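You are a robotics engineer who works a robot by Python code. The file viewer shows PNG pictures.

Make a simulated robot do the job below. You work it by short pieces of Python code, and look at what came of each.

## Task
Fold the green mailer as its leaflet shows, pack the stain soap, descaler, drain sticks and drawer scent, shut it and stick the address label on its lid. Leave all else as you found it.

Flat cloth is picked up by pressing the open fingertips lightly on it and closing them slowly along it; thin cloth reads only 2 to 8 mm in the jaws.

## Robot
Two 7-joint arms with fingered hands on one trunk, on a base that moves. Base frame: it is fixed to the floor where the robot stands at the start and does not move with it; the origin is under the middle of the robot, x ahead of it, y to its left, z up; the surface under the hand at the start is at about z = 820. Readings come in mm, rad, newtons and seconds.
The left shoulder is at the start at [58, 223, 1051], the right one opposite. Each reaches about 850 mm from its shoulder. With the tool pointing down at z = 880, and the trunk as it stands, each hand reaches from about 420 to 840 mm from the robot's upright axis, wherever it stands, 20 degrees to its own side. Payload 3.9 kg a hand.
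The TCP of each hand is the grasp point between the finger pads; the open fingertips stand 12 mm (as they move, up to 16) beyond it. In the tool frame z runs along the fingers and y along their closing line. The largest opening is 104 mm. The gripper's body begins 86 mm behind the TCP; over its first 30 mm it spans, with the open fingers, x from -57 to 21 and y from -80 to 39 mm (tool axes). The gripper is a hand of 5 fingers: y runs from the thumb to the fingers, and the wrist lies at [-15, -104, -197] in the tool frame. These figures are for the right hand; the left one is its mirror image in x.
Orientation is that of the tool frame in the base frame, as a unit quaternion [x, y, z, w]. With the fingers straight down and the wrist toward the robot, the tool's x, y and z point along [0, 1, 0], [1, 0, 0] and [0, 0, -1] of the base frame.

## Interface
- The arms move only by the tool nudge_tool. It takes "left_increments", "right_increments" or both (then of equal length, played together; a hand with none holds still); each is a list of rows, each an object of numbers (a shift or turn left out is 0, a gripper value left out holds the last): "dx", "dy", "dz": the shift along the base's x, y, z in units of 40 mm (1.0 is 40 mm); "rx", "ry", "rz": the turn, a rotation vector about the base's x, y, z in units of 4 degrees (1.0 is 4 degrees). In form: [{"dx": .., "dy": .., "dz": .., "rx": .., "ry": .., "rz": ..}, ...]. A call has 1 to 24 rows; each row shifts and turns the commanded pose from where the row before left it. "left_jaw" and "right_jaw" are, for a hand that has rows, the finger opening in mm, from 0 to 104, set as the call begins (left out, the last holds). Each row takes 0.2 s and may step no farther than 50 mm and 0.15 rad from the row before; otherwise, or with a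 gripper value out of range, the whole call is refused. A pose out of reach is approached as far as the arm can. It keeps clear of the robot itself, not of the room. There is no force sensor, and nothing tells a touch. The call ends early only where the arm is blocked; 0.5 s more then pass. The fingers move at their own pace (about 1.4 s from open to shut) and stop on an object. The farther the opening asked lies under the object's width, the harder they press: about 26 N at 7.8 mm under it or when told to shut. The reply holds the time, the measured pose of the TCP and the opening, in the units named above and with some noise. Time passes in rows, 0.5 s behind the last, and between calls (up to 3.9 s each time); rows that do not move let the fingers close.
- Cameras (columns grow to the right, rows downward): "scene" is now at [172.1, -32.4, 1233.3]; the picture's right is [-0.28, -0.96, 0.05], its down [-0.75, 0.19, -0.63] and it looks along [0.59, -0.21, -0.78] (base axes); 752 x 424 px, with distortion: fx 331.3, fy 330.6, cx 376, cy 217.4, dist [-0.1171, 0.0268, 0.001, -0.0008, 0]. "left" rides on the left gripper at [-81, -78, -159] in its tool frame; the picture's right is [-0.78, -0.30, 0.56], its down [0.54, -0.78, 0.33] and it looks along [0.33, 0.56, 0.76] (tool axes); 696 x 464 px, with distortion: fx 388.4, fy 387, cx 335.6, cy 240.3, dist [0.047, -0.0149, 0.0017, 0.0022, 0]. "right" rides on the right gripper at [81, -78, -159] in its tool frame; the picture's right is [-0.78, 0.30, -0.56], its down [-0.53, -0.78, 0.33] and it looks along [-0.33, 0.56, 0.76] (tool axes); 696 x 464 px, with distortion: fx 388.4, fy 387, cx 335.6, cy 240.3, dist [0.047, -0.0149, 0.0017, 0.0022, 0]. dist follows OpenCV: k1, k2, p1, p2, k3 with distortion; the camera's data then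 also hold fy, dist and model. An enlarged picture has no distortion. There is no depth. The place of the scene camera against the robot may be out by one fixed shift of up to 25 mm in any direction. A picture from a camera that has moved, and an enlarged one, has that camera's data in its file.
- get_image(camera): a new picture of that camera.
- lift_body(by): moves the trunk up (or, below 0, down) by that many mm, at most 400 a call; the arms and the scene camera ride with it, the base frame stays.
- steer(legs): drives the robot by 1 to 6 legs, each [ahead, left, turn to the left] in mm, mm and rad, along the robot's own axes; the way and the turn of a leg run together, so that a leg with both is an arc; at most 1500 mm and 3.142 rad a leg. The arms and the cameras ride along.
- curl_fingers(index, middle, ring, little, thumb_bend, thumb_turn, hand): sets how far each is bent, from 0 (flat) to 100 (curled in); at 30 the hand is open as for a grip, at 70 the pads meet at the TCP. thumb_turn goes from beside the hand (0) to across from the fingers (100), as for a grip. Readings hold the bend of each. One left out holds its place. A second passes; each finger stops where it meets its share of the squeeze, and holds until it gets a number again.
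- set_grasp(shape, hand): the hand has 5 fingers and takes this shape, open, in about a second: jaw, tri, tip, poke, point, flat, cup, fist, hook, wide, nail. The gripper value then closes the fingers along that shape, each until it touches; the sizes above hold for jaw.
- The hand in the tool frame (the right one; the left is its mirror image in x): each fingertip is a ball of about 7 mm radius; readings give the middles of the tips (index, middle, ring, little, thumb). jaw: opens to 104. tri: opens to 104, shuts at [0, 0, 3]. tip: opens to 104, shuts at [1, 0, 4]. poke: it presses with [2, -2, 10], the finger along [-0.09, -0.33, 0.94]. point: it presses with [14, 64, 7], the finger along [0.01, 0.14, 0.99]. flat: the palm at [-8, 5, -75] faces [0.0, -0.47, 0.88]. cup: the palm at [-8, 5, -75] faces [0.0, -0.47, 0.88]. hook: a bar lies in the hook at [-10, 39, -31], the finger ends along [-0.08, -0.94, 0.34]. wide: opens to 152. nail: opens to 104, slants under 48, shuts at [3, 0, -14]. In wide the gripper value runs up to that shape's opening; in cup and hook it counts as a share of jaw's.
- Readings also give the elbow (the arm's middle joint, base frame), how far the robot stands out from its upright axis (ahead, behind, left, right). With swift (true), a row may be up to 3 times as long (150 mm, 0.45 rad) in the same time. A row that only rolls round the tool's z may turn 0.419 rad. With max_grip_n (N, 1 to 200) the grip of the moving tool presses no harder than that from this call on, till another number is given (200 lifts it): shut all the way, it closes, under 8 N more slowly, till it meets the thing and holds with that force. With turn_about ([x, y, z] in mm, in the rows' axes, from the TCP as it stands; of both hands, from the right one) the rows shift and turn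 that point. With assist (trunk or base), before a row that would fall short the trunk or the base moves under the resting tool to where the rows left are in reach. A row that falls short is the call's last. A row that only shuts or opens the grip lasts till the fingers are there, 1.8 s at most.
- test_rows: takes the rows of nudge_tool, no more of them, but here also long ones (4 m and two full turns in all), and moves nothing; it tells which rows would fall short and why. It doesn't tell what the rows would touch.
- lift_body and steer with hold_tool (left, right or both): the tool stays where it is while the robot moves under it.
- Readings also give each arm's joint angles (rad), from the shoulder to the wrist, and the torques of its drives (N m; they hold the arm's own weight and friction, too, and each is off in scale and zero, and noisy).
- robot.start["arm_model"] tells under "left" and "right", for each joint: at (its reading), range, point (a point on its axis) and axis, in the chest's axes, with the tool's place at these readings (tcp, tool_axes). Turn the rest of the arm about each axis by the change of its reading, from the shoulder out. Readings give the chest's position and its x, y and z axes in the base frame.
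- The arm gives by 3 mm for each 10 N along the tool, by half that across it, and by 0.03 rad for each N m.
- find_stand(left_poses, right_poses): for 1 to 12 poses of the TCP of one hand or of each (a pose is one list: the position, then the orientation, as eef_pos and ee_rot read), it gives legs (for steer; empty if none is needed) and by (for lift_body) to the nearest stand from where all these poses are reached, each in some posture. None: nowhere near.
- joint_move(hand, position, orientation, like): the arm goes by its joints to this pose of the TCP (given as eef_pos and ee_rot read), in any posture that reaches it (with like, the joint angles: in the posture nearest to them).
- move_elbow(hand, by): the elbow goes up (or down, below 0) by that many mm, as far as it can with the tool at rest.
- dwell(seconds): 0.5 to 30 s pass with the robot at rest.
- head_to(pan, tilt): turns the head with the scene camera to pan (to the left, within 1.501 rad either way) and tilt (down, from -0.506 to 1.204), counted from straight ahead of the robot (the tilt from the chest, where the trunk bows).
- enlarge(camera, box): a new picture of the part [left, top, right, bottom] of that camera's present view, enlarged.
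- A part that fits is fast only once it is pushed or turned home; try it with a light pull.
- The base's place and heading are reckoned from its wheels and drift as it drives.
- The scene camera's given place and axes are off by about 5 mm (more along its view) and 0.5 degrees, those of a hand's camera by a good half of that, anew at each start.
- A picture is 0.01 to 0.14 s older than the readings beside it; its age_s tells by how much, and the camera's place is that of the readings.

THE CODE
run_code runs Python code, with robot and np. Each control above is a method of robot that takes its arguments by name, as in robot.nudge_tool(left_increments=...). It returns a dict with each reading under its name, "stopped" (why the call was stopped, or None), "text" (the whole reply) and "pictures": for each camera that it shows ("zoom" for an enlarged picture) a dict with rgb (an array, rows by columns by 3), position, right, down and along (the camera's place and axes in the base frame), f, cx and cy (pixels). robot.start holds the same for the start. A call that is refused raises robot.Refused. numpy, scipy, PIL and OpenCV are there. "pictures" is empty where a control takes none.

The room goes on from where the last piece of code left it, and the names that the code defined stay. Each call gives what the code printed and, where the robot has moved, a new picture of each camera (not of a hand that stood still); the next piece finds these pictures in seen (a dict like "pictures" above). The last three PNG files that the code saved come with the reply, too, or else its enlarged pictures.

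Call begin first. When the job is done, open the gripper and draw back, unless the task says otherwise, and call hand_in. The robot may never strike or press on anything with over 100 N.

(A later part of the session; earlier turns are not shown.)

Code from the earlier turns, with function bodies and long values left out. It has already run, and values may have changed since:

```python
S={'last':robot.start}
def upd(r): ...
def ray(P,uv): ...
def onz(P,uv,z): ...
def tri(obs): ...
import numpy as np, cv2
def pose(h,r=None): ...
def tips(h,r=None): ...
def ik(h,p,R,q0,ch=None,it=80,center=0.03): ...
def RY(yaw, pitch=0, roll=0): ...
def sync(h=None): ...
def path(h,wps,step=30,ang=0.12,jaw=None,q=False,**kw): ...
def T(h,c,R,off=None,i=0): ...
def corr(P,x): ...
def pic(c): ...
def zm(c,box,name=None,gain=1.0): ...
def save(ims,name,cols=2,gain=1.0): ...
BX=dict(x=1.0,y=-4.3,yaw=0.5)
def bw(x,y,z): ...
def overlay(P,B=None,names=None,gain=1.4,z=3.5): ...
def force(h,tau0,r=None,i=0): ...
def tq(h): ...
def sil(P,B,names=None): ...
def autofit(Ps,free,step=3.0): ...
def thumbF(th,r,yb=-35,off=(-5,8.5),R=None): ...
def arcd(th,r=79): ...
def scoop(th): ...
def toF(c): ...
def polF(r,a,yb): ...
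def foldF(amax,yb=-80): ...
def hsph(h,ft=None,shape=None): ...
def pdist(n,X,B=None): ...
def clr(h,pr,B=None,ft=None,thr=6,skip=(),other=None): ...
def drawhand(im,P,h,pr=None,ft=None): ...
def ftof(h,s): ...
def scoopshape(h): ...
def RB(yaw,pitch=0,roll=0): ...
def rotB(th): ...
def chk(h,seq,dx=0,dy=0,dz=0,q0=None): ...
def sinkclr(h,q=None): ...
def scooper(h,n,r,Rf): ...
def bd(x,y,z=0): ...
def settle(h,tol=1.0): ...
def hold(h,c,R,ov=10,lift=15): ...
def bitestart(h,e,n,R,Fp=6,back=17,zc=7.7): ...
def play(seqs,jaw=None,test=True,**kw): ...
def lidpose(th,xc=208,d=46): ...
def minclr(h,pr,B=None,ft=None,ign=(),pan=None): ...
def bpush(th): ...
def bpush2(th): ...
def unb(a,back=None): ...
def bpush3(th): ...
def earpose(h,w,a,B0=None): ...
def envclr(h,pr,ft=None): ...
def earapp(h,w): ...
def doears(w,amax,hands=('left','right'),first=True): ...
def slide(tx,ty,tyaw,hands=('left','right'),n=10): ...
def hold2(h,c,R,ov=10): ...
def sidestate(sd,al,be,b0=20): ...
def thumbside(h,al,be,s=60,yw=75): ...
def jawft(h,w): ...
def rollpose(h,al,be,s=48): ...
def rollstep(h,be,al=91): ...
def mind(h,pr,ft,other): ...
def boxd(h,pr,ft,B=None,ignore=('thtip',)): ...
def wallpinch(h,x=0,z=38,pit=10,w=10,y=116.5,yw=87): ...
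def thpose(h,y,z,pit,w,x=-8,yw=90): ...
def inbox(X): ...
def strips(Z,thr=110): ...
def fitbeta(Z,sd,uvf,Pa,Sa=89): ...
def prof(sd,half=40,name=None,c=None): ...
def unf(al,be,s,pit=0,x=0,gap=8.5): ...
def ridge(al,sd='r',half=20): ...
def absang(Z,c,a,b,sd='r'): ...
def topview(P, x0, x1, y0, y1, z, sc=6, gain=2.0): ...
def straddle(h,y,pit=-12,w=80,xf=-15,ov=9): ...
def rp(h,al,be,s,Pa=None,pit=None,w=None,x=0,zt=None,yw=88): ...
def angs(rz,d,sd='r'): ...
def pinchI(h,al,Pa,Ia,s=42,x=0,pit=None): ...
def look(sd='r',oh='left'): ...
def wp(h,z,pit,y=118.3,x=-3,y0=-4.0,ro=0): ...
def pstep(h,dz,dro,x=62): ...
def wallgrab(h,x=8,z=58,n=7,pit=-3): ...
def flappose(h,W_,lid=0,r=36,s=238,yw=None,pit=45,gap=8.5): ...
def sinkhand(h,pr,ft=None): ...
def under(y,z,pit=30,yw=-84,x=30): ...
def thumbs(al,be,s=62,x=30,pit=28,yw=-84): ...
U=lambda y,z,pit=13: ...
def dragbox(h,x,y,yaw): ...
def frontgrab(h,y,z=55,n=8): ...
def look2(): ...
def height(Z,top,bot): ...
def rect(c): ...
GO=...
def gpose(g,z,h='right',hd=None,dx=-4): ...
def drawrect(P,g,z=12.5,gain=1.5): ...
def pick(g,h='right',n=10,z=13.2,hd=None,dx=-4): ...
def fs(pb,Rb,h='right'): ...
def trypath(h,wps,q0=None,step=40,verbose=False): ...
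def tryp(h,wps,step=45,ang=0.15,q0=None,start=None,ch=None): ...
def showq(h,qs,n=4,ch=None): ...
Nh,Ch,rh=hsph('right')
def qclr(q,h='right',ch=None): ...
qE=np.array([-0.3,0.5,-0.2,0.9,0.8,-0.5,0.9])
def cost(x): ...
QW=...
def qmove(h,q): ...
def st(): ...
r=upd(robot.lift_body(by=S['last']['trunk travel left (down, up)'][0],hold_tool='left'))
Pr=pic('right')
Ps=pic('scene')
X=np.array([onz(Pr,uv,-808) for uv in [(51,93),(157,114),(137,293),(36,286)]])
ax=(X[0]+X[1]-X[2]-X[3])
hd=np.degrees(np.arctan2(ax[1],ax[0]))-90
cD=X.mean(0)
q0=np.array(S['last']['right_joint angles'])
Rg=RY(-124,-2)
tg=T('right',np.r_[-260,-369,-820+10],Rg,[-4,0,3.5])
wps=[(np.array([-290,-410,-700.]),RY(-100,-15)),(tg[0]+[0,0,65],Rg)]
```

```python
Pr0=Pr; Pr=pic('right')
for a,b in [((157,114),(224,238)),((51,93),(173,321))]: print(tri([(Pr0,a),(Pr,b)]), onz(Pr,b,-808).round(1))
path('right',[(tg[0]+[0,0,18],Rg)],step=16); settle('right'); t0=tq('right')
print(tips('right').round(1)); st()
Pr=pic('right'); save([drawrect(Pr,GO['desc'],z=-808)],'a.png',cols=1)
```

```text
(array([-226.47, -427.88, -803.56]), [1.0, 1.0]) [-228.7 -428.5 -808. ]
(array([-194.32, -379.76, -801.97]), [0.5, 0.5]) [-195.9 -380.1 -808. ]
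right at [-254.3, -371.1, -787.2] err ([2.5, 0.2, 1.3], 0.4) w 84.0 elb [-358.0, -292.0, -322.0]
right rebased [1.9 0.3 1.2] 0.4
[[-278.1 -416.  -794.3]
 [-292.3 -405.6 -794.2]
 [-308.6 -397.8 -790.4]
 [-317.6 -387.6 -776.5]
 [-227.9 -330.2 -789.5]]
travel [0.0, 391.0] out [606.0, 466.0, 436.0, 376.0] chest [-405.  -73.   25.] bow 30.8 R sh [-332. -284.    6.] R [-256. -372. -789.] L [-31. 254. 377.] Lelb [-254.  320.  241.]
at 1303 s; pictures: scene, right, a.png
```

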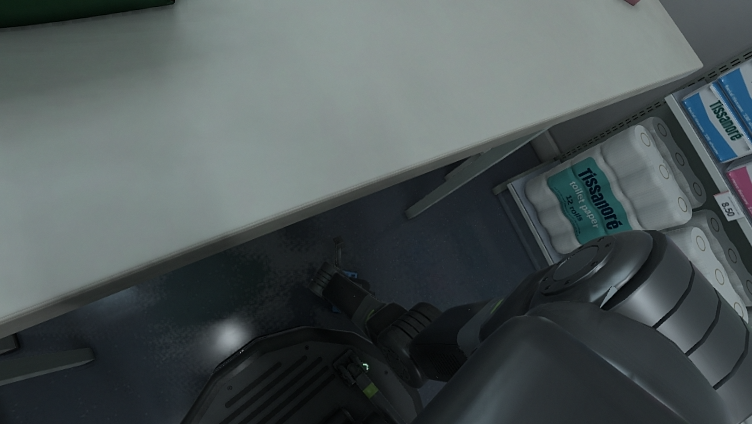

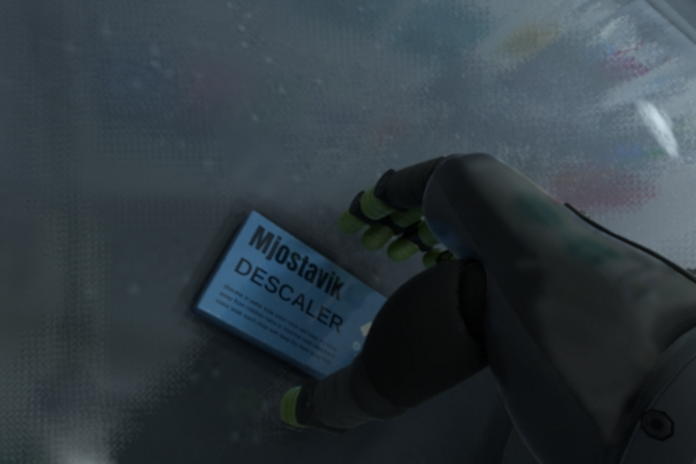

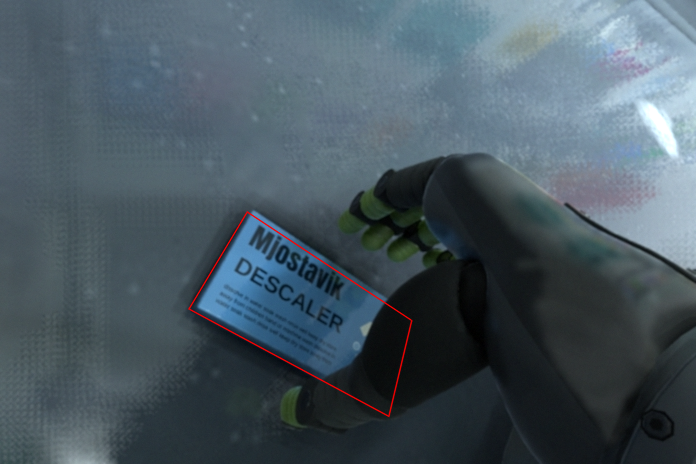

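```python
for dz in (8,3,0):
    path('right',[(tg[0]+[-0.5,-0.5,dz+0.5],Rg)],step=6,q=True); print(tips('right')[:,2].round(1),force('right',t0).round(1))
r=path('right',[(None,None)]*6,jaw=0,max_grip_n=10); print(r['right_fingertips'])
path('right',[(tg[0]+[0,0,15],Rg)],step=5,q=True)
r=path('right',[(tg[0]+[0,0,70],Rg)],step=15); print(r['right_fingertips'])
```

```text
[-804.6 -804.5 -800.7 -786.8 -799.8] [ 0.3  0.  -0.1]
[-809.3 -809.2 -805.4 -791.5 -804.5] [-0.2  0.5  0.4]
[-811.8 -811.6 -807.8 -794.  -807.3] [ 0.4 -0.2 -0.1]
right at [-257.2, -371.5, -806.5] err ([0.1, 0.4, -0.5], 0.5) w 52.3 elb [-323.0, -292.0, -322.0]
[[6.2, 30.3, 3.7], [-10.7, 31.1, 4.0], [-27.4, 29.7, -0.5], [-43.3, 42.7, -12.2], [0.6, -37.9, 3.4]]
right at [-257.2, -370.6, -736.7] err ([-0.4, 0.7, -0.2], 0.5) w 51.7 elb [-415.0, -297.0, -312.0]
[[5.9, 30.1, 4.8], [-10.7, 31.1, 4.0], [-27.4, 29.7, -0.5], [-43.3, 42.7, -12.2], [-0.7, -38.1, 3.4]]
at 1310 s; pictures: scene, right
```

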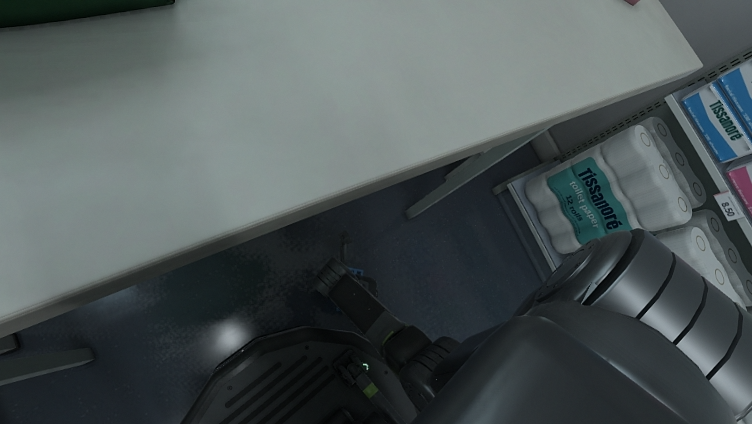

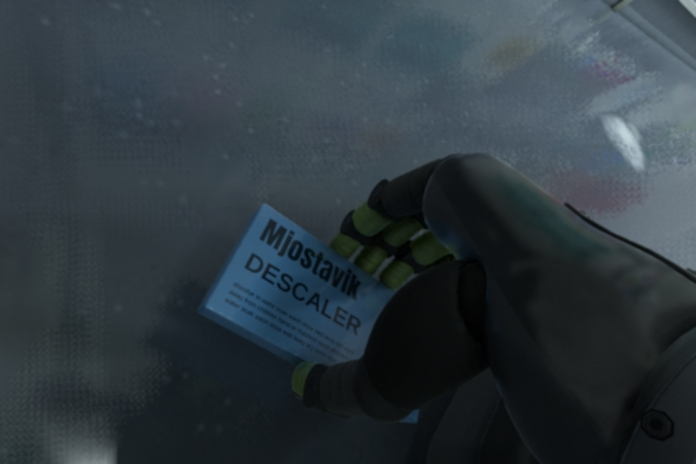

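```python
wps=[(np.array([-290,-410,-690.]),RY(-100,-10)),(np.array([-350,-475,-680.]),RY(-60,-20))]
tryp('right',wps); path('right',wps,step=20,ang=0.08)
for by in (66,100,100):
    r=upd(robot.lift_body(by=by,hold_tool='left')); sync(); st(); print(r['right_grip_width'])
print(S['last']['right_joint angles'])
```

```text
0 [-268. -384. -721.] e0.0 m0.35 [ 0.09 -0.02  0.13  1.28 -0.48 -1.18  2.34] elb [-453. -304. -298.] wr [-242. -299. -516.]
3 [-302. -423. -688.] e0.0 m0.48 [-0.18  0.1   0.13  1.51 -0.33 -0.93  1.97] elb [-520. -357. -252.] wr [-313. -361. -473.]
6 [-338. -462. -682.] e0.0 m0.68 [-0.33  0.31  0.08  1.48 -0.12 -0.61  1.65] elb [-534. -425. -211.] wr [-364. -431. -462.]
7 [-350. -475. -680.] e0.0 m0.76 [-0.37  0.39  0.05  1.45 -0.04 -0.5   1.56] elb [-530. -450. -197.] wr [-378. -456. -459.]
right at [-351.0, -474.4, -681.1] err ([-1.0, 0.6, -1.1], 0.4) w 51.5 elb [-495.0, -499.0, -180.0]
travel [-66.0, 325.0] out [607.0, 455.0, 492.0, 482.0] chest [-447.  -81.  111.] bow 21.5 R sh [-371. -292.   97.] R [-351. -474. -616.] L [-30. 254. 376.] Lelb [-269.  372.  242.]
51.5
travel [-166.0, 225.0] out [606.0, 428.0, 534.0, 481.0] chest [-502.  -90.  226.] bow 10.4 R sh [-424. -301.  220.] R [-351. -472. -514.] L [-31. 255. 377.] Lelb [-330.  409.  278.]
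51.5
travel [-266.0, 125.0] out [604.0, 388.0, 557.0, 482.0] chest [-536.  -96.  329.] bow 3.4 R sh [-458. -307.  328.] R [-350. -473. -415.] L [-34. 254. 377.] Lelb [-382.  418.  328.]
51.7
[-0.335, -0.009, 0.585, 1.182, 0.038, -0.607, 0.679]
at 1320 s; pictures: scene, right
```

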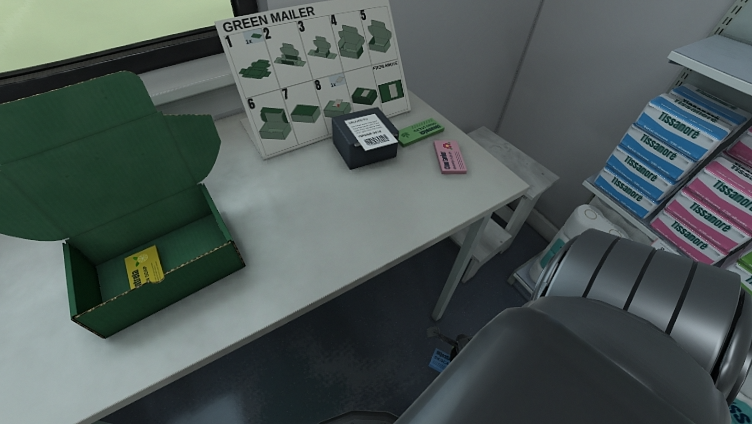

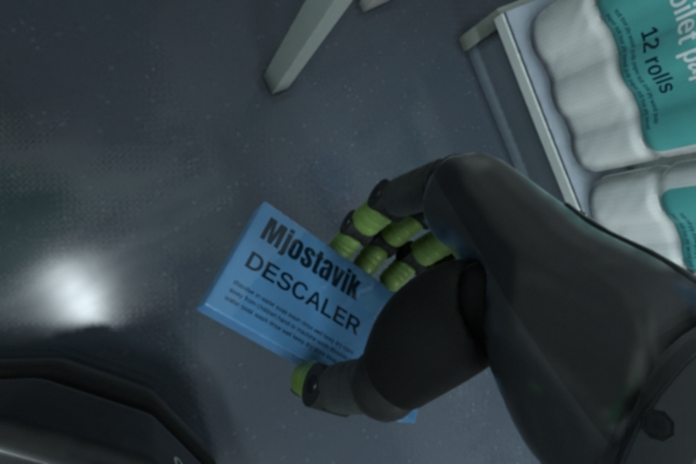

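```python
Ch=np.vstack([Ch[:len(Nh)],[[55,25,5],[55,-30,5],[-62,25,5],[-62,-30,5]]]); rh=np.r_[rh[:len(Nh)],8,8,8,8]
QB=[np.array(S['last']['right_joint angles']),qE,QW[4],QW[3],QW[2]]
cl=[round(min(qclr(a*(1-t)+b*t) for t in np.linspace(0,1,15))) for a,b in zip(QB[:-1],QB[1:])]; print(cl)
if min(cl)>45:
    for q in QB[1:]:
        qmove('right',q); w=S['last']['right_grip_width']; print(w)
        if w<45: break
```

```text
[27, 130, 90, 48]
at 1320 s; pictures: none, as the robot has not moved
```

```python
for q in QB[1:]:
    qmove('right',q); w=S['last']['right_grip_width']; print(w)
    if w<45: break
print(pose('right'))
```

```text
([0.2, -0.8, 0.1], 0.1)
[-0.3  0.5 -0.2  0.9  0.8 -0.5  0.9] [-0.305, 0.497, -0.197, 0.906, 0.792, -0.499, 0.904]
51.7
([-1.4, 0.2, 0.0], 0.3)
[-0.46  1.31 -0.83  1.37  0.86 -0.78  0.91] [-0.492, 1.319, -0.808, 1.393, 0.843, -0.778, 0.932]
51.7
([0.9, -0.3, 0.3], 0.3)
[-0.45  2.   -1.2   1.75  0.9  -0.95  0.92] [-0.415, 2.005, -1.227, 1.758, 0.895, -0.951, 0.918]
51.7
([-0.3, -0.1, -0.6], 0.3)
[ 0.15  2.26 -0.62  1.95  0.83 -1.    0.95] [0.15, 2.271, -0.623, 1.951, 0.841, -0.997, 0.948]
51.5
(array([ -95.68, -722.64,  230.8 ]), Rotation.from_matrix(array([[ 0.22,  0.95, -0.21],
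                            [ 0.6 , -0.3 , -0.74],
                            [-0.77,  0.05, -0.63]])))
at 1328 s; pictures: scene, right
```

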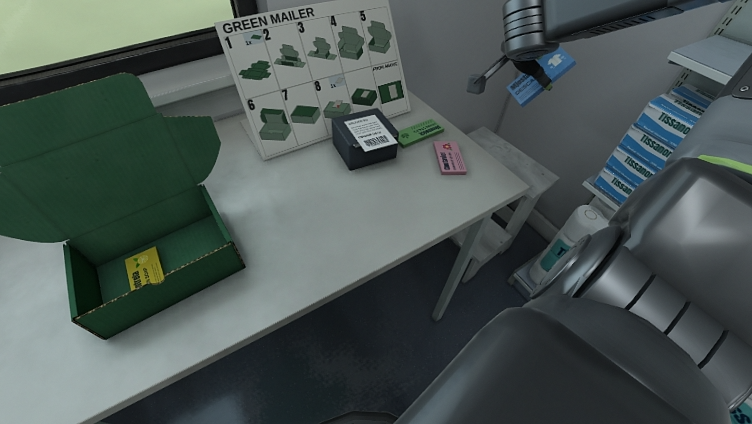

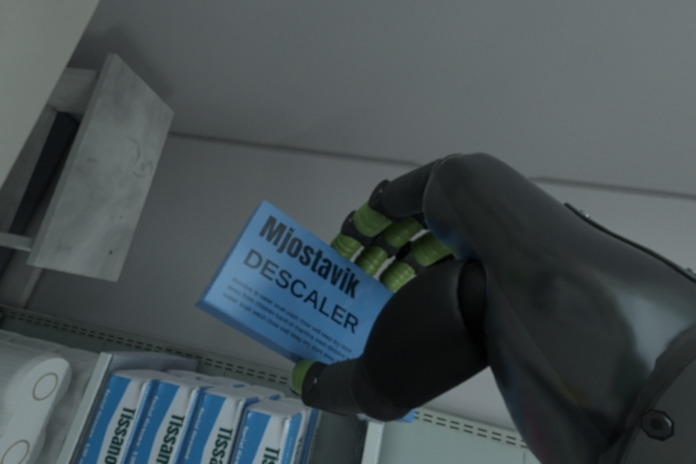

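```python
qmove('right',QW[1])
r=upd(robot.steer(legs=[[35,0,0]])); sync(); print(S['last']['robot x, y, heading'])
pr=(np.array([-60,-270,170.]),RY(40,8))
q,e,m,pts=ik('right',*pr,np.array([1.2,1.2,-1.2,2.1,1.2,-0.9,0.3]),it=100); print(q.round(2),e,m)
showq('right',[np.array(S['last']['right_joint angles']),q])
upd(robot.head_to(pan=0,tilt=0.85)); print(BX)
Ps=pic('scene'); B0=dict(BX); autofit([Ps],['x','y','yaw']); save([overlay(Ps,B0),overlay(Ps)],'a.png',cols=1)
```

```text
([0.2, -0.1, -0.1], 0.5)
[ 0.38  1.9  -0.35  2.25  0.8  -0.8   0.9 ] [0.377, 1.894, -0.333, 2.255, 0.806, -0.822, 0.89]
[30.0, 164.5, -0.194]
[ 1.12  1.5  -0.97  2.36  1.33 -0.93  0.42] 2.42713750782264e-06 0.1278655587254911
[ 0.57  1.8  -0.5   2.28  0.93 -0.84  0.78] tcp [   6. -411.  204.] z [ 0.32 -0.17 -0.93] y [0.92 0.29 0.26] elb [-378. -619.  395.] tab 182 ymin -470
[ 0.76  1.7  -0.66  2.31  1.07 -0.87  0.66] tcp [ -13. -371.  184.] z [ 0.25 -0.06 -0.97] y [0.91 0.36 0.21] elb [-368. -622.  363.] tab 165 ymin -459
[ 0.94  1.6  -0.81  2.33  1.2  -0.9   0.54] tcp [ -34. -322.  173.] z [ 0.18  0.03 -0.98] y [0.86 0.49 0.17] elb [-349. -620.  338.] tab 155 ymin -439
[ 1.12  1.5  -0.97  2.36  1.33 -0.93  0.42] tcp [ -60. -270.  170.] z [ 0.11  0.09 -0.99] y [0.76 0.64 0.14] elb [-323. -613.  322.] tab 153 ymin -413
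{'x': 4.1, 'y': 10.2, 'yaw': 4.3, 'F': 88, 'Wl': -3.5, 'B': 86.5, 'lid': -7.1, 'Bel': 90, 'Ber': 90, 'Fel': 90, 'Fer': 90, 'Pr': 90, 'Ir': 90, 'Sr': 90, 'Sl': 90, 'Pl': 90, 'Il': 90}
fit {'x': 2.6, 'y': 9.6, 'yaw': 4.5} 2488
at 1332 s; pictures: scene, right, left, a.png
```

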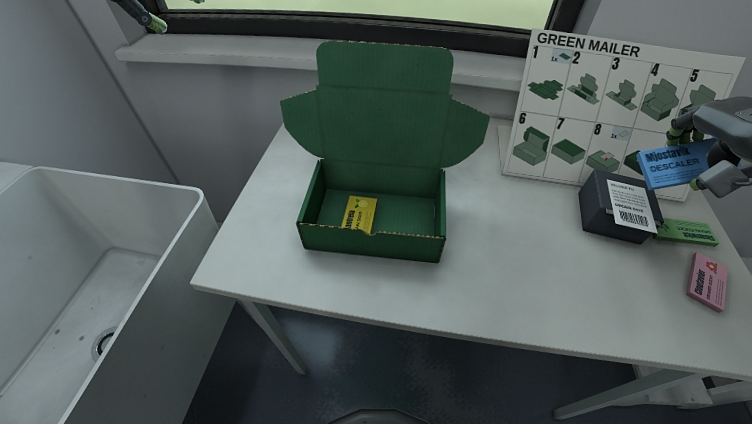

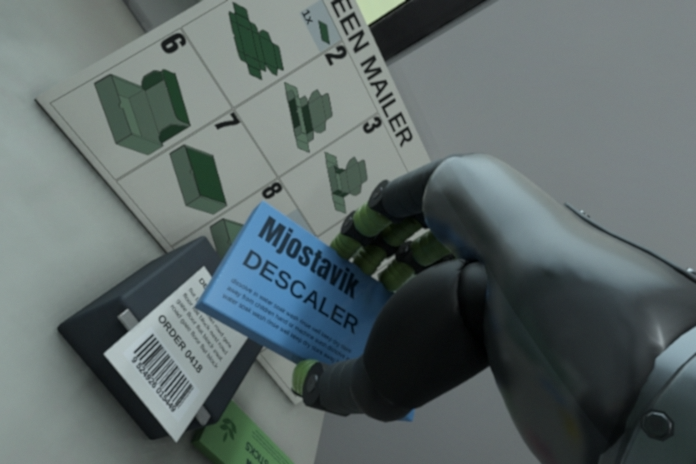

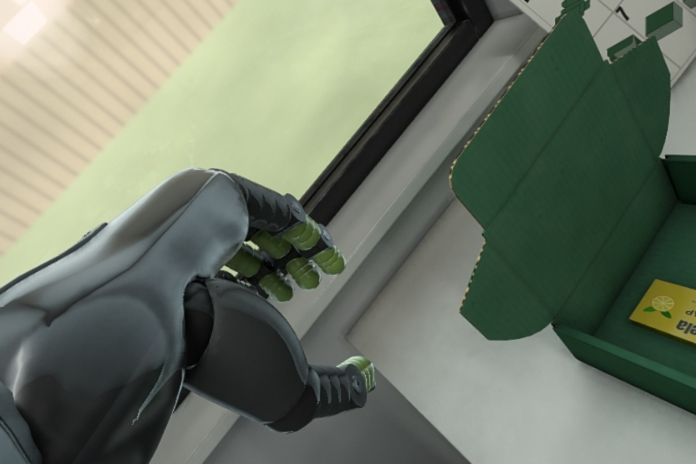

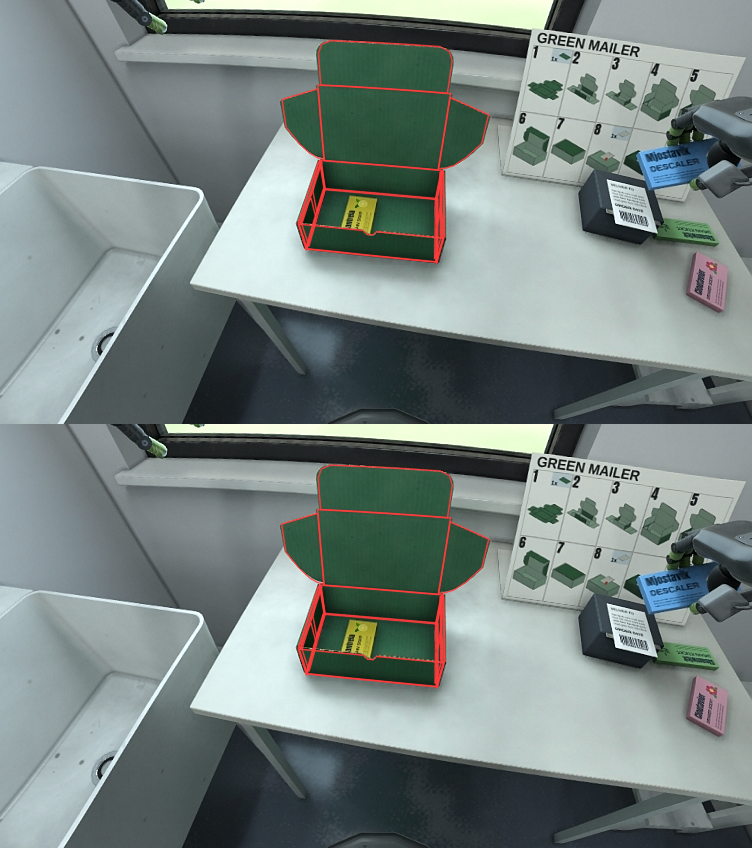

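```python
Pr=pic('right'); p,R=pose('right')
def ontool(P,uv,z,h='right'):
    p,R=pose(h); o,d=ray(P,uv); o=R.inv().apply(o-p); d=R.inv().apply(d); return (o+d*(z-o[2])/d[2]).round(1)
zs=zm('scene',[620,110,752,210],'b.png',gain=1.3)
for uv,z in [((263,201),-2),((196,303),10),((207,306),-2),((416,420),10),((392,291),-2),((300,358),-2)]: print(uv,ontool(Pr,uv,z))
for y in (-36,-42,-48):
    tgt=T('right',bw(5,y,17.5),RB(90,0),[-3,-3,0]); print(y); clr('right',tgt,ft=jawft('right',68),thr=15,other=pose('left'))
save([Pr['rgb']],'a.png',cols=1,gain=1.5)
```

```text
(263, 201) [52.9 28.8 -2. ]
(196, 303) [ 54.3 -26.5  10. ]
(207, 306) [ 51.6 -29.3  -2. ]
(416, 420) [-77.9 -25.   10. ]
(392, 291) [-33.7  27.6  -2. ]
(300, 358) [  4.8 -29.8  -2. ]
-36
-42
-48
at 1332 s; pictures: b.png, a.png
```

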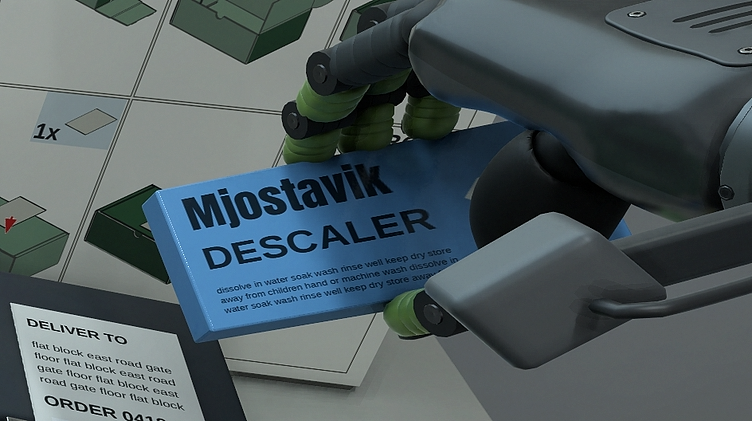

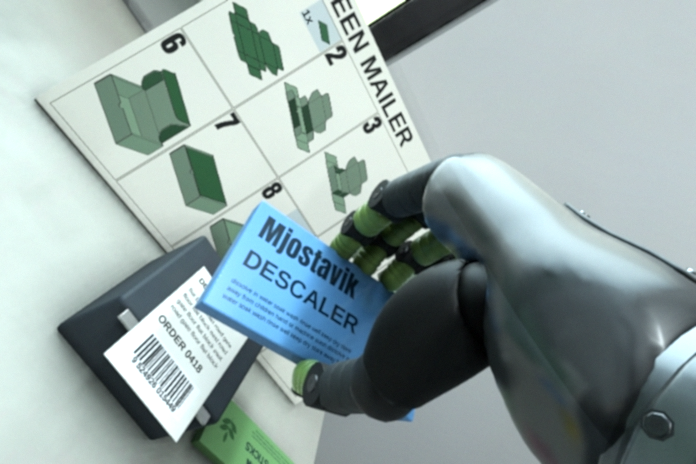

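```python
for y in (-36,-42,-48):
    tgt=T('right',bw(3,y,17),RB(90,0),[-8,-2,0]); print(y,clr('right',tgt,ft=jawft('right',68),thr=18,other=pose('left')))
qmove('right',q)
tgt=T('right',bw(2,-46,17),RB(90,0),[-8,-2,0])
wps=[(tgt[0]+[-10,-20,130],RB(85,0)),(tgt[0]+[0,0,100],tgt[1])]
tryp('right',wps+[tgt]); path('right',wps); settle('right')
```

```text
-36 base:f1tip+2,f0tip+3,thtip+3 Fer:thip+14 Ber:thip+17 Sr:thip+16 Pr:th+17 Ir:thip+9,th+15 table:f1tip+6
-42 base:f1tip+2,f0tip+3,thtip+3 Fer:thip+8,th+14 Ber:thip+12 Sr:thip+10,th+16 Pr:th+11 Ir:thip+3,th+9 table:f1tip+6
-48 base:f1tip+2,f0tip+3,thtip+3 Fer:thip+2,th+8 Ber:thip+7,th+13 Sr:thip+4,th+10 Pr:th+5 Ir:thip-3,th+3,thtip+16 table:f1tip+6
([0.5, 1.1, 0.8], 0.1)
[ 1.12  1.5  -0.97  2.36  1.33 -0.93  0.42] [0.925, 1.489, -0.768, 2.358, 1.314, -0.944, 0.415]
0 [ -53. -235.  166.] e0.0 m0.20 [ 0.97  1.3  -0.77  2.28  1.34 -1.06  0.28] elb [-280. -592.  282.] wr [-127. -339.  350.]
3 [ -27. -127.  155.] e0.0 m0.51 [ 1.19  0.86 -0.96  1.97  1.45 -1.23 -0.09] elb [-174. -496.  246.] wr [ -48. -239.  347.]
6 [  0. -35. 117.] e0.0 m0.71 [ 1.29  0.52 -1.13  1.56  1.59 -1.26 -0.54] elb [-122. -394.  244.] wr [  23. -138.  314.]
9 [  0. -35.  17.] e0.0 m0.86 [ 1.13  0.51 -1.19  1.49  1.51 -1.12 -0.66] elb [-139. -393.  199.] wr [  23. -138.  214.]
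right at [0.1, -36.8, 116.7] err ([0.1, -2.0, -0.3], 0.2) w 51.4 elb [-123.0, -390.0, 222.0]
right rebased [ 0.3 -1.2 -0.1] 0.2
at 1338 s; pictures: scene, right
```

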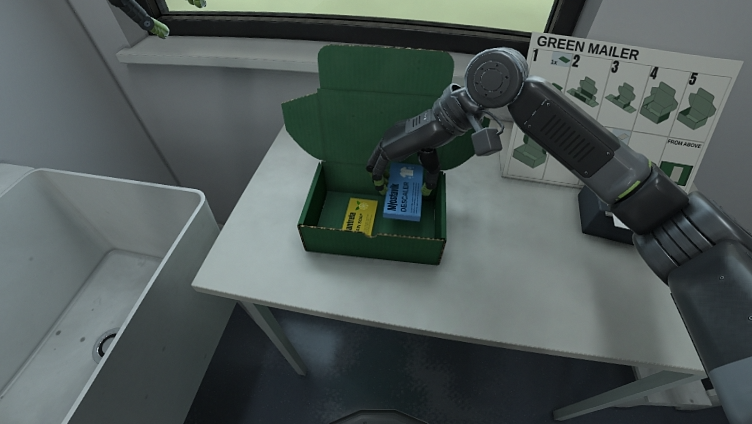

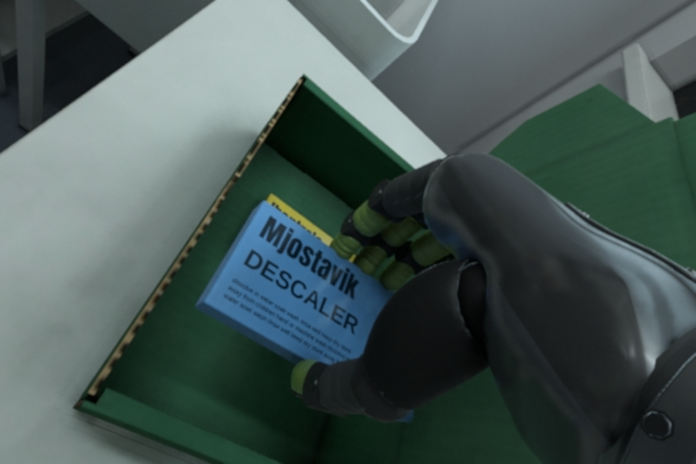

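```python
tgt=T('right',bw(3,-41,17),RB(90,0),[-8,-3,0]); print(clr('right',tgt,ft=jawft('right',67),thr=12))
path('right',[(tgt[0]+[0,0,95],tgt[1])],step=10,q=True); settle('right')
path('right',[(tgt[0]+[0,0,25],tgt[1])],step=10); settle('right'); t0=tq('right')
path('right',[tgt],step=6); print(force('right',t0).round(1))
path('right',[(None,None)]*4,jaw=67)
path('right',[(tgt[0]+[0,0,25],tgt[1]),(tgt[0]+[0,0,130],tgt[1])],step=14,max_grip_n=200)
```

```text
base:f1tip+2,f0tip+3,thtip+3 Fer:thip+11 Ir:thip+5,th+11 table:f1tip+6
right rebased [-0.5 -0.5 -0.7] 0.2
right at [1.7, -27.7, 42.4] err ([1.1, 1.0, 0.4], 0.2) w 51.4 elb [-138.0, -386.0, 189.0]
right rebased [0.9 1.2 0.7] 0.2
right at [1.3, -27.9, 19.1] err ([0.7, 0.8, 2.1], 0.2) w 51.3 elb [-145.0, -384.0, 179.0]
[ 0.4 -0.6  2.4]
right at [-0.1, -28.3, 17.7] err ([-0.7, 0.4, 0.7], 0.2) w 68.2 elb [-143.0, -385.0, 177.0]
right at [-2.9, -28.4, 147.4] err ([-3.5, 0.3, 0.4], 0.2) w 67.9 elb [-114.0, -382.0, 238.0]
at 1349 s; pictures: scene, right
```

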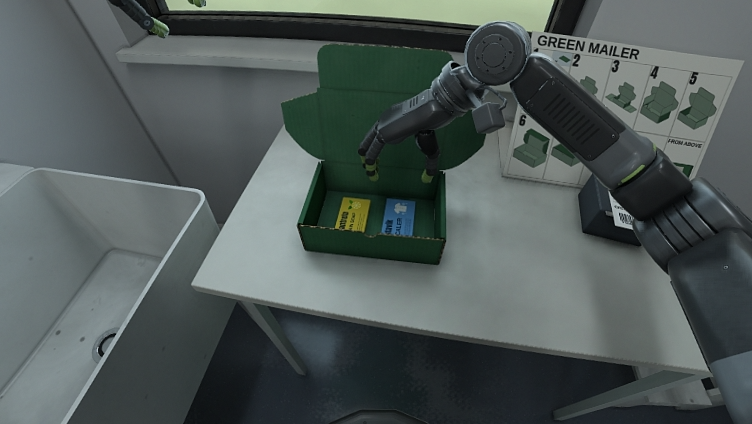

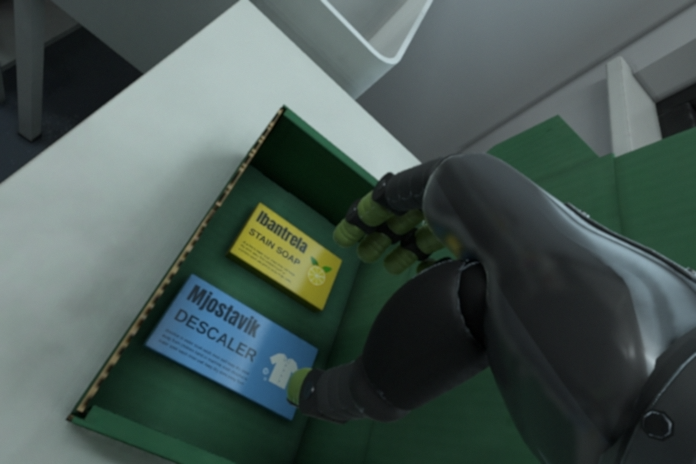

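```python
g=GO['green']; pr=gpose(g,55)
wps=[(np.array([-30,-120,175.]),RY(65,8)),(np.array([-10,-330,175.]),RY(28,10)),(np.array([70,-590,150.]),RY(5,5)),pr]
tryp('right',wps); print(envclr('right',gpose(g,13.2),ft=jawft('right',70)))
path('right',wps[:3],jaw=70,step=40); path('right',[pr]); settle('right')
upd(robot.head_to(pan=-0.6,tilt=0.8))
Pr=pic('right'); Ps=pic('scene'); save([drawrect(Pr,g),drawrect(Ps,g)],'a.png',cols=1)
```

```text
0 [ -7. -52. 154.] e0.0 m0.68 [ 1.26  0.59 -1.01  1.7   1.52 -1.3  -0.35] elb [-129. -416.  242.] wr [   1. -163.  348.]
3 [ -30. -120.  175.] e0.0 m0.41 [ 1.21  0.92 -0.98  2.07  1.38 -1.13  0.12] elb [-181. -510.  258.] wr [ -72. -245.  356.]
6 [ -18. -246.  175.] e0.0 m0.28 [ 1.1   1.32 -0.91  2.21  1.31 -0.99  0.33] elb [-277. -592.  296.] wr [-107. -348.  353.]
9 [   1. -367.  171.] e0.0 m0.34 [ 1.01  1.62 -0.91  2.14  1.33 -0.82  0.4 ] elb [-355. -622.  344.] wr [-115. -438.  349.]
12 [  36. -479.  161.] e0.0 m0.62 [ 0.97  1.68 -0.94  1.87  1.5  -0.77  0.19] elb [-371. -624.  355.] wr [ -84. -527.  343.]
15 [  70. -590.  150.] e0.0 m0.93 [ 0.97  1.61 -0.93  1.5   1.6  -0.82 -0.  ] elb [-352. -621.  341.] wr [ -50. -616.  337.]
18 [ 101. -614.   55.] e0.0 m1.14 [ 0.9   1.39 -0.95  1.21  1.56 -0.8  -0.11] elb [-302. -603.  293.] wr [  -3. -633.  252.]
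[('leaf', 'f1', 35), ('disp', 'palm', 63)]
right at [68.4, -588.8, 150.0] err ([-1.6, 1.2, 0.0], 0.4) w 69.5 elb [-355.0, -624.0, 347.0]
right at [98.6, -613.7, 55.4] err ([-2.3, 0.3, 0.4], 0.4) w 69.5 elb [-305.0, -609.0, 288.0]
right rebased [-2.3  0.4  0.3] 0.4
at 1357 s; pictures: scene, right, a.png
```

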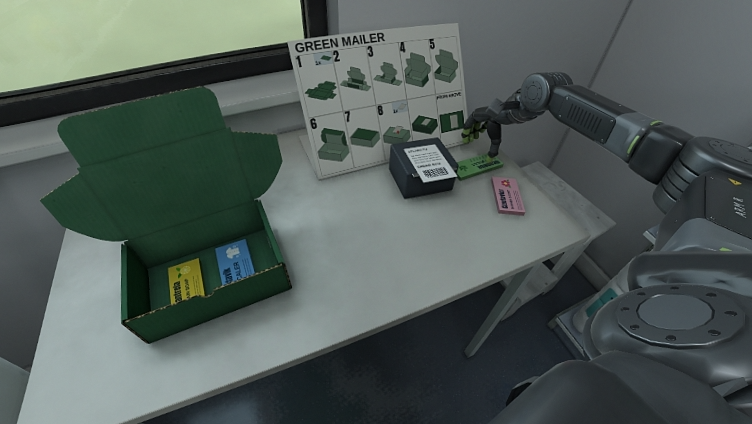

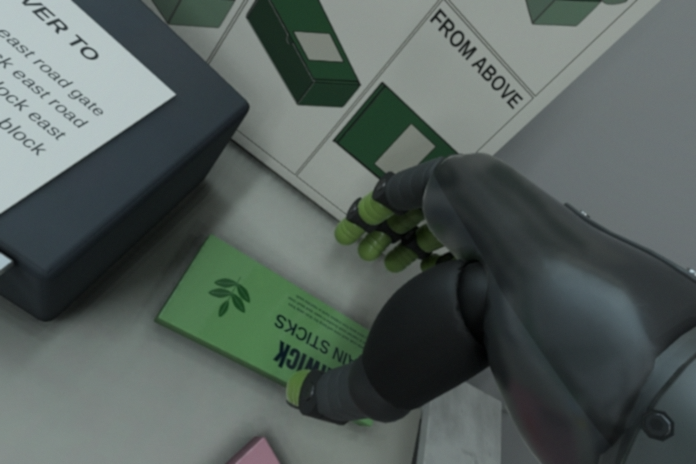

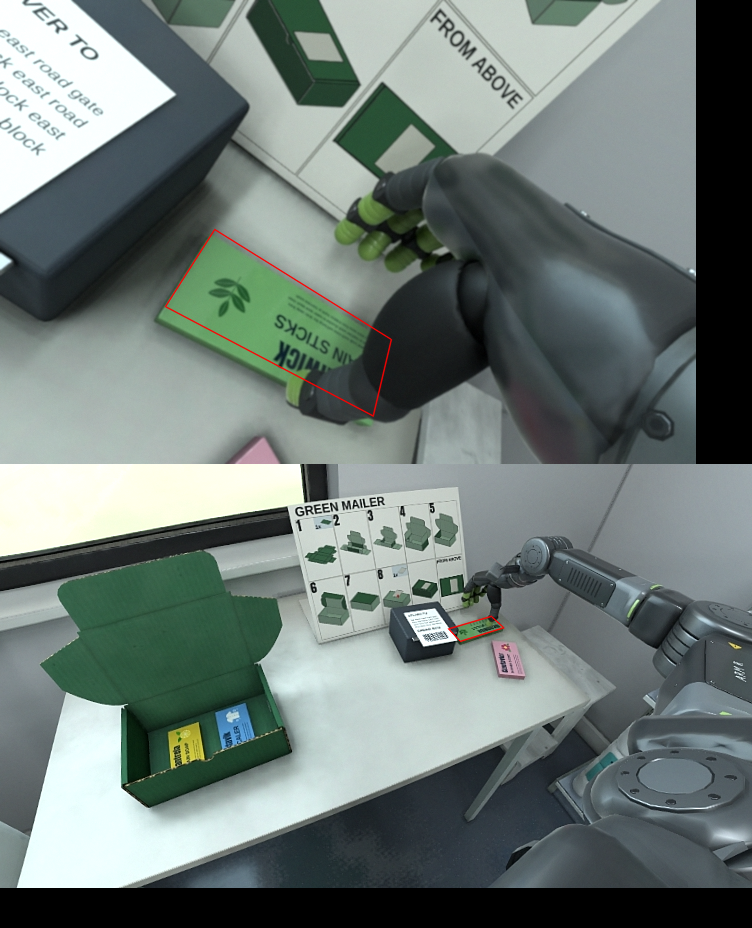

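```python
print([onz(Pr,uv,12.5).round(1) for uv in [(212,235),(160,317),(366,328),(284,377)]])
g['c']=[96.5,-618]; g['w']=52; g['hd']=2.0
path('right',[gpose(g,40)],jaw=72,q=True); settle('right')
pick(g)
print(S['last']['right_fingertips'])
```

```text
[array([ 119.3, -549.9,   12.5]), array([  67.7, -552. ,   12.5]), array([ 125.1, -663.6,   12.5]), array([  72.1, -624. ,   12.5])]
F [ 0.4 -0.  -0.1] [ 8.3  8.8 12.1 25.2  9.7]
right at [97.0, -613.5, 12.5] err ([0.6, 0.5, -0.7], 0.4) w 46.4 elb [-301.0, -603.0, 274.0]
[[6.0, 29.9, 4.3], [-11.3, 30.0, 3.8], [-26.2, 30.2, -0.1], [-42.8, 27.0, -12.0], [0.1, -32.2, 2.7]]
right at [95.8, -613.5, 63.8] err ([-0.6, 0.5, -1.4], 0.4) w 45.6 elb [-308.0, -610.0, 292.0]
[[6.0, 29.9, 4.3], [-11.3, 30.0, 3.8], [-26.2, 30.2, -0.1], [-42.8, 27.0, -12.0], [-0.2, -31.8, 2.9]]
at 1365 s; pictures: scene, right
```

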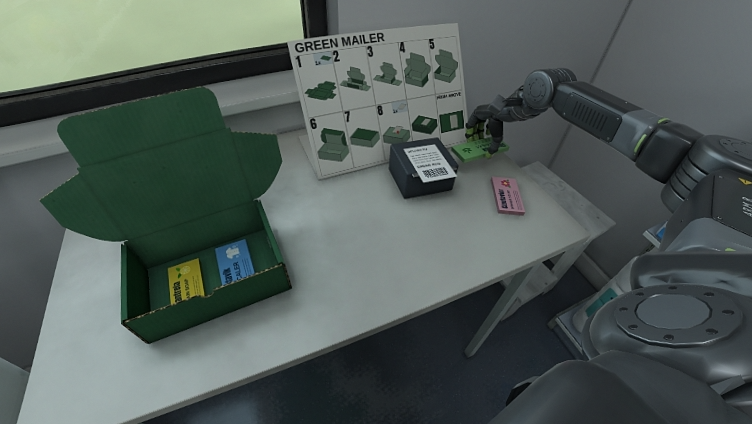

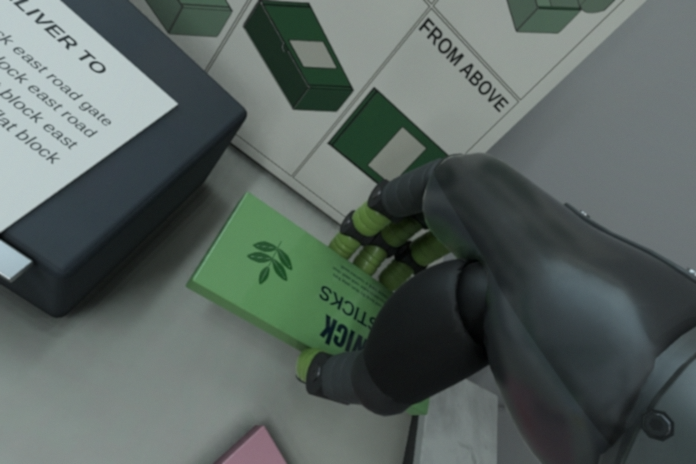

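```python
Pr=pic('right')
for uv,z in [((247,193),-1),((189,281),-1),((428,412),11)]: print(ontool(Pr,uv,z))
tgt=T('right',bw(2,2,28.5),RB(0,0),[-5,0,0]); print(clr('right',tgt,ft=jawft('right',62),thr=20)); up=(tgt[0]+[0,0,95],tgt[1]); print(clr('right',up,ft=jawft('right',62),thr=40))
wps=[(np.array([90,-610,150.]),RY(2,0)),(np.array([-10,-330,170.]),RY(20,8)),(np.array([-15,-100,160.]),RY(20,3)),(up[0]+[-5,0,20],up[1]),up]
tryp('right',wps+[tgt])
```

```text
[64.4 28.9 -1. ]
[ 65.9 -23.5  -1. ]
[-85.7 -17.6  11. ]
base:f1tip+14,f0tip+15,thtip+15 F:thip+12,th+18 B:f1+9,f0+15,f2+15 lid:f1+16,f2+18 table:f1tip+17
lid:f1+24,f0+31,f2+31
0 [  93. -612.  108.] e0.0 m1.04 [ 0.91  1.44 -0.82  1.3   1.51 -0.94 -0.04] elb [-313. -612.  304.] wr [ -11. -631.  305.]
3 [  61. -530.  156.] e0.0 m0.82 [ 0.92  1.58 -0.8   1.66  1.47 -0.95  0.18] elb [-344. -622.  332.] wr [ -48. -560.  349.]
6 [  19. -410.  164.] e0.0 m0.43 [ 0.91  1.6  -0.8   2.05  1.29 -0.93  0.49] elb [-350. -624.  337.] wr [ -97. -457.  350.]
9 [ -11. -292.  168.] e0.0 m0.20 [ 0.99  1.34 -0.78  2.28  1.05 -1.2   0.76] elb [-286. -599.  288.] wr [-126. -350.  351.]
12 [ -13. -177.  163.] e0.0 m0.24 [ 1.26  0.93 -1.06  2.24  0.9  -1.49  1.01] elb [-181. -516.  264.] wr [-121. -232.  351.]
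15 [-10. -61. 154.] e0.0 m0.41 [ 1.54  0.56 -1.41  2.03  0.89 -1.56  1.34] elb [-111. -405.  307.] wr [-114. -104.  348.]
18 [  4.  17. 124.] e0.0 m0.46 [ 1.66  0.26 -1.64  1.73  0.95 -1.52  1.61] elb [ -95. -309.  339.] wr [-99.  -6. 321.]
21 [ 4. 17. 28.] e0.0 m0.54 [ 1.47  0.25 -1.7   1.68  0.74 -1.44  1.65] elb [ -99. -305.  275.] wr [-99.  -6. 226.]
at 1365 s; pictures: none, as the robot has not moved
```

```python
tgt=T('right',bw(1,2,28.5),RB(0,0),[-5,2,0]); up=(tgt[0]+[0,0,95],tgt[1])
wps=[(np.array([90,-610,150.]),RY(2,0)),(np.array([-10,-330,170.]),RY(20,8)),(np.array([-15,-100,160.]),RY(20,3)),(up[0]+[-5,0,20],up[1]),up]
path('right',wps,step=35); settle('right'); upd(robot.head_to(pan=0,tilt=0.85))
```

```text
right at [2.4, 17.3, 123.2] err ([1.4, 0.8, -0.3], 0.3) w 45.5 elb [-112.0, -298.0, 231.0]
right rebased [ 1.4  0.9 -0.2] 0.3
at 1373 s; pictures: scene, right
```

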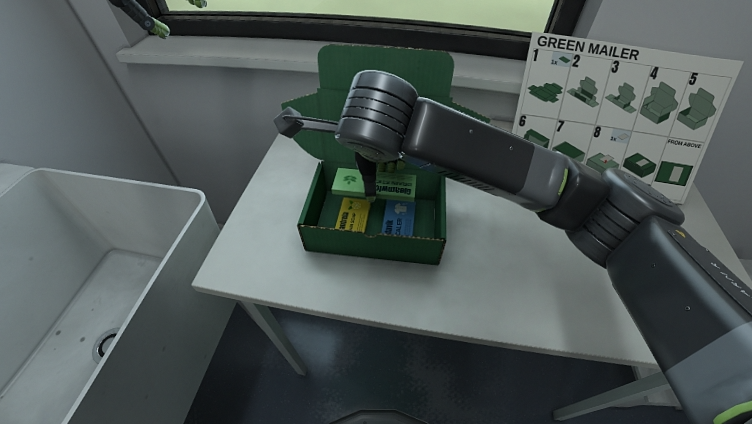

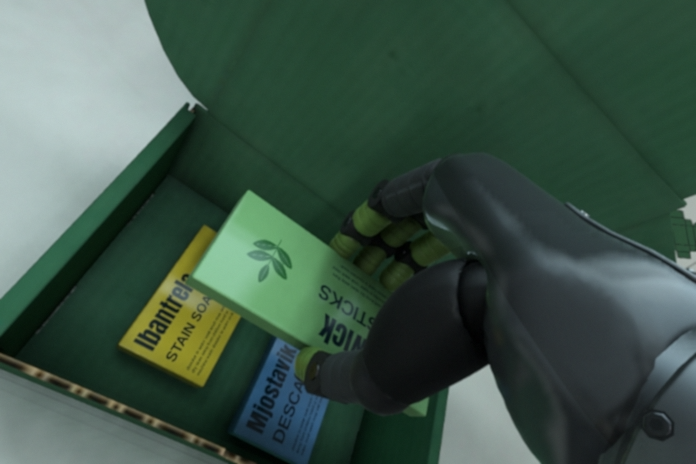

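```python
def putdown(tgt,jaw):
    path('right',[(tgt[0]+[0,0,20],tgt[1])],step=12,q=True); settle('right'); t0=tq('right')
    path('right',[tgt],step=5); print(force('right',t0).round(1))
    path('right',[(None,None)]*4,jaw=jaw)
    path('right',[(tgt[0]+[0,0,25],tgt[1]),(tgt[0]+[0,0,115],tgt[1])],step=14,max_grip_n=200)
putdown(tgt,62)
```

```text
right rebased [-0.9 -1.4  0.5] 0.3
right at [-0.0, 16.0, 28.3] err ([-1.1, -0.5, -0.2], 0.4) w 45.1 elb [-128.0, -305.0, 187.0]
[-0.1 -0.5  3.9]
right at [1.6, 17.0, 27.2] err ([0.6, 0.5, -1.3], 0.3) w 62.6 elb [-131.0, -307.0, 184.0]
right at [1.1, 18.0, 141.1] err ([0.1, 1.5, -2.4], 0.3) w 62.6 elb [-102.0, -298.0, 254.0]
at 1382 s; pictures: scene, right
```

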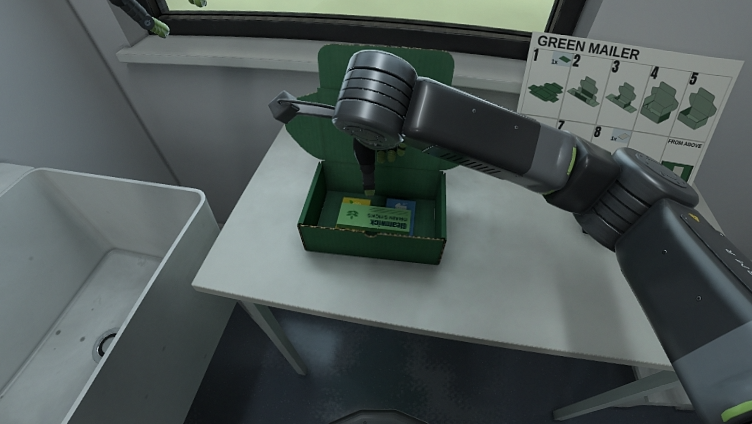

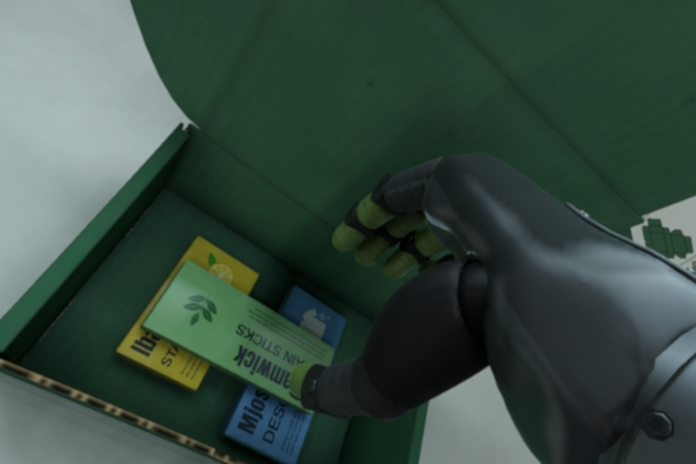

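```python
g=GO['pink']; g['c']=[-18,-625]; pr=gpose(g,55)
wps=[(np.array([-15,-100,165.]),RY(20,3)),(np.array([-10,-330,170.]),RY(30,8)),(np.array([-20,-590,140.]),RY(55,3)),pr]
tryp('right',wps+[gpose(g,13)]); print(envclr('right',gpose(g,13.2),ft=jawft('right',80)))
path('right',wps[:3],jaw=80,step=40); path('right',[pr]); settle('right')
upd(robot.head_to(pan=-0.6,tilt=0.8))
Pr=pic('right'); Ps=pic('scene'); save([drawrect(Pr,g),drawrect(Ps,g)],'a.png',cols=1)
```

```text
0 [ -4. -22. 151.] e0.0 m0.30 [ 1.47  0.41 -1.34  1.91  0.82 -1.68  1.39] elb [-101. -353.  288.] wr [-108.  -56.  346.]
3 [ -14. -138.  166.] e0.0 m0.28 [ 1.57  0.88 -1.42  2.2   0.96 -1.37  1.16] elb [-158. -495.  324.] wr [-118. -196.  356.]
6 [ -12. -253.  168.] e0.0 m0.23 [ 1.49  1.31 -1.34  2.26  1.11 -1.08  0.77] elb [-264. -587.  323.] wr [-117. -323.  353.]
9 [ -12. -373.  165.] e0.0 m0.39 [ 1.37  1.64 -1.27  2.09  1.56 -0.83  0.06] elb [-364. -623.  340.] wr [-110. -457.  348.]
12 [ -17. -503.  150.] e0.0 m0.71 [ 1.36  1.73 -1.33  1.69  2.12 -0.99 -0.83] elb [-391. -626.  346.] wr [ -89. -601.  338.]
15 [ -21. -601.  112.] e0.0 m0.54 [ 1.33  1.62 -1.4   1.24  2.29 -1.26 -1.35] elb [-359. -622.  336.] wr [ -68. -703.  305.]
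18 [ -22. -623.   13.] e0.0 m0.40 [ 1.01  1.49 -1.34  1.01  2.43 -1.2  -1.66] elb [-322. -611.  310.] wr [ -58. -722.  210.]
[('leaf', 'f3tip', 143), ('disp', 'f0', 47)]
right at [-18.1, -589.5, 139.5] err ([1.9, 0.5, -0.5], 0.3) w 80.9 elb [-369.0, -628.0, 348.0]
right at [-21.0, -622.3, 53.7] err ([0.5, 0.8, -1.3], 0.5) w 80.9 elb [-333.0, -622.0, 322.0]
right rebased [ 0.3  0.6 -1.1] 0.3
at 1390 s; pictures: scene, right, a.png
```

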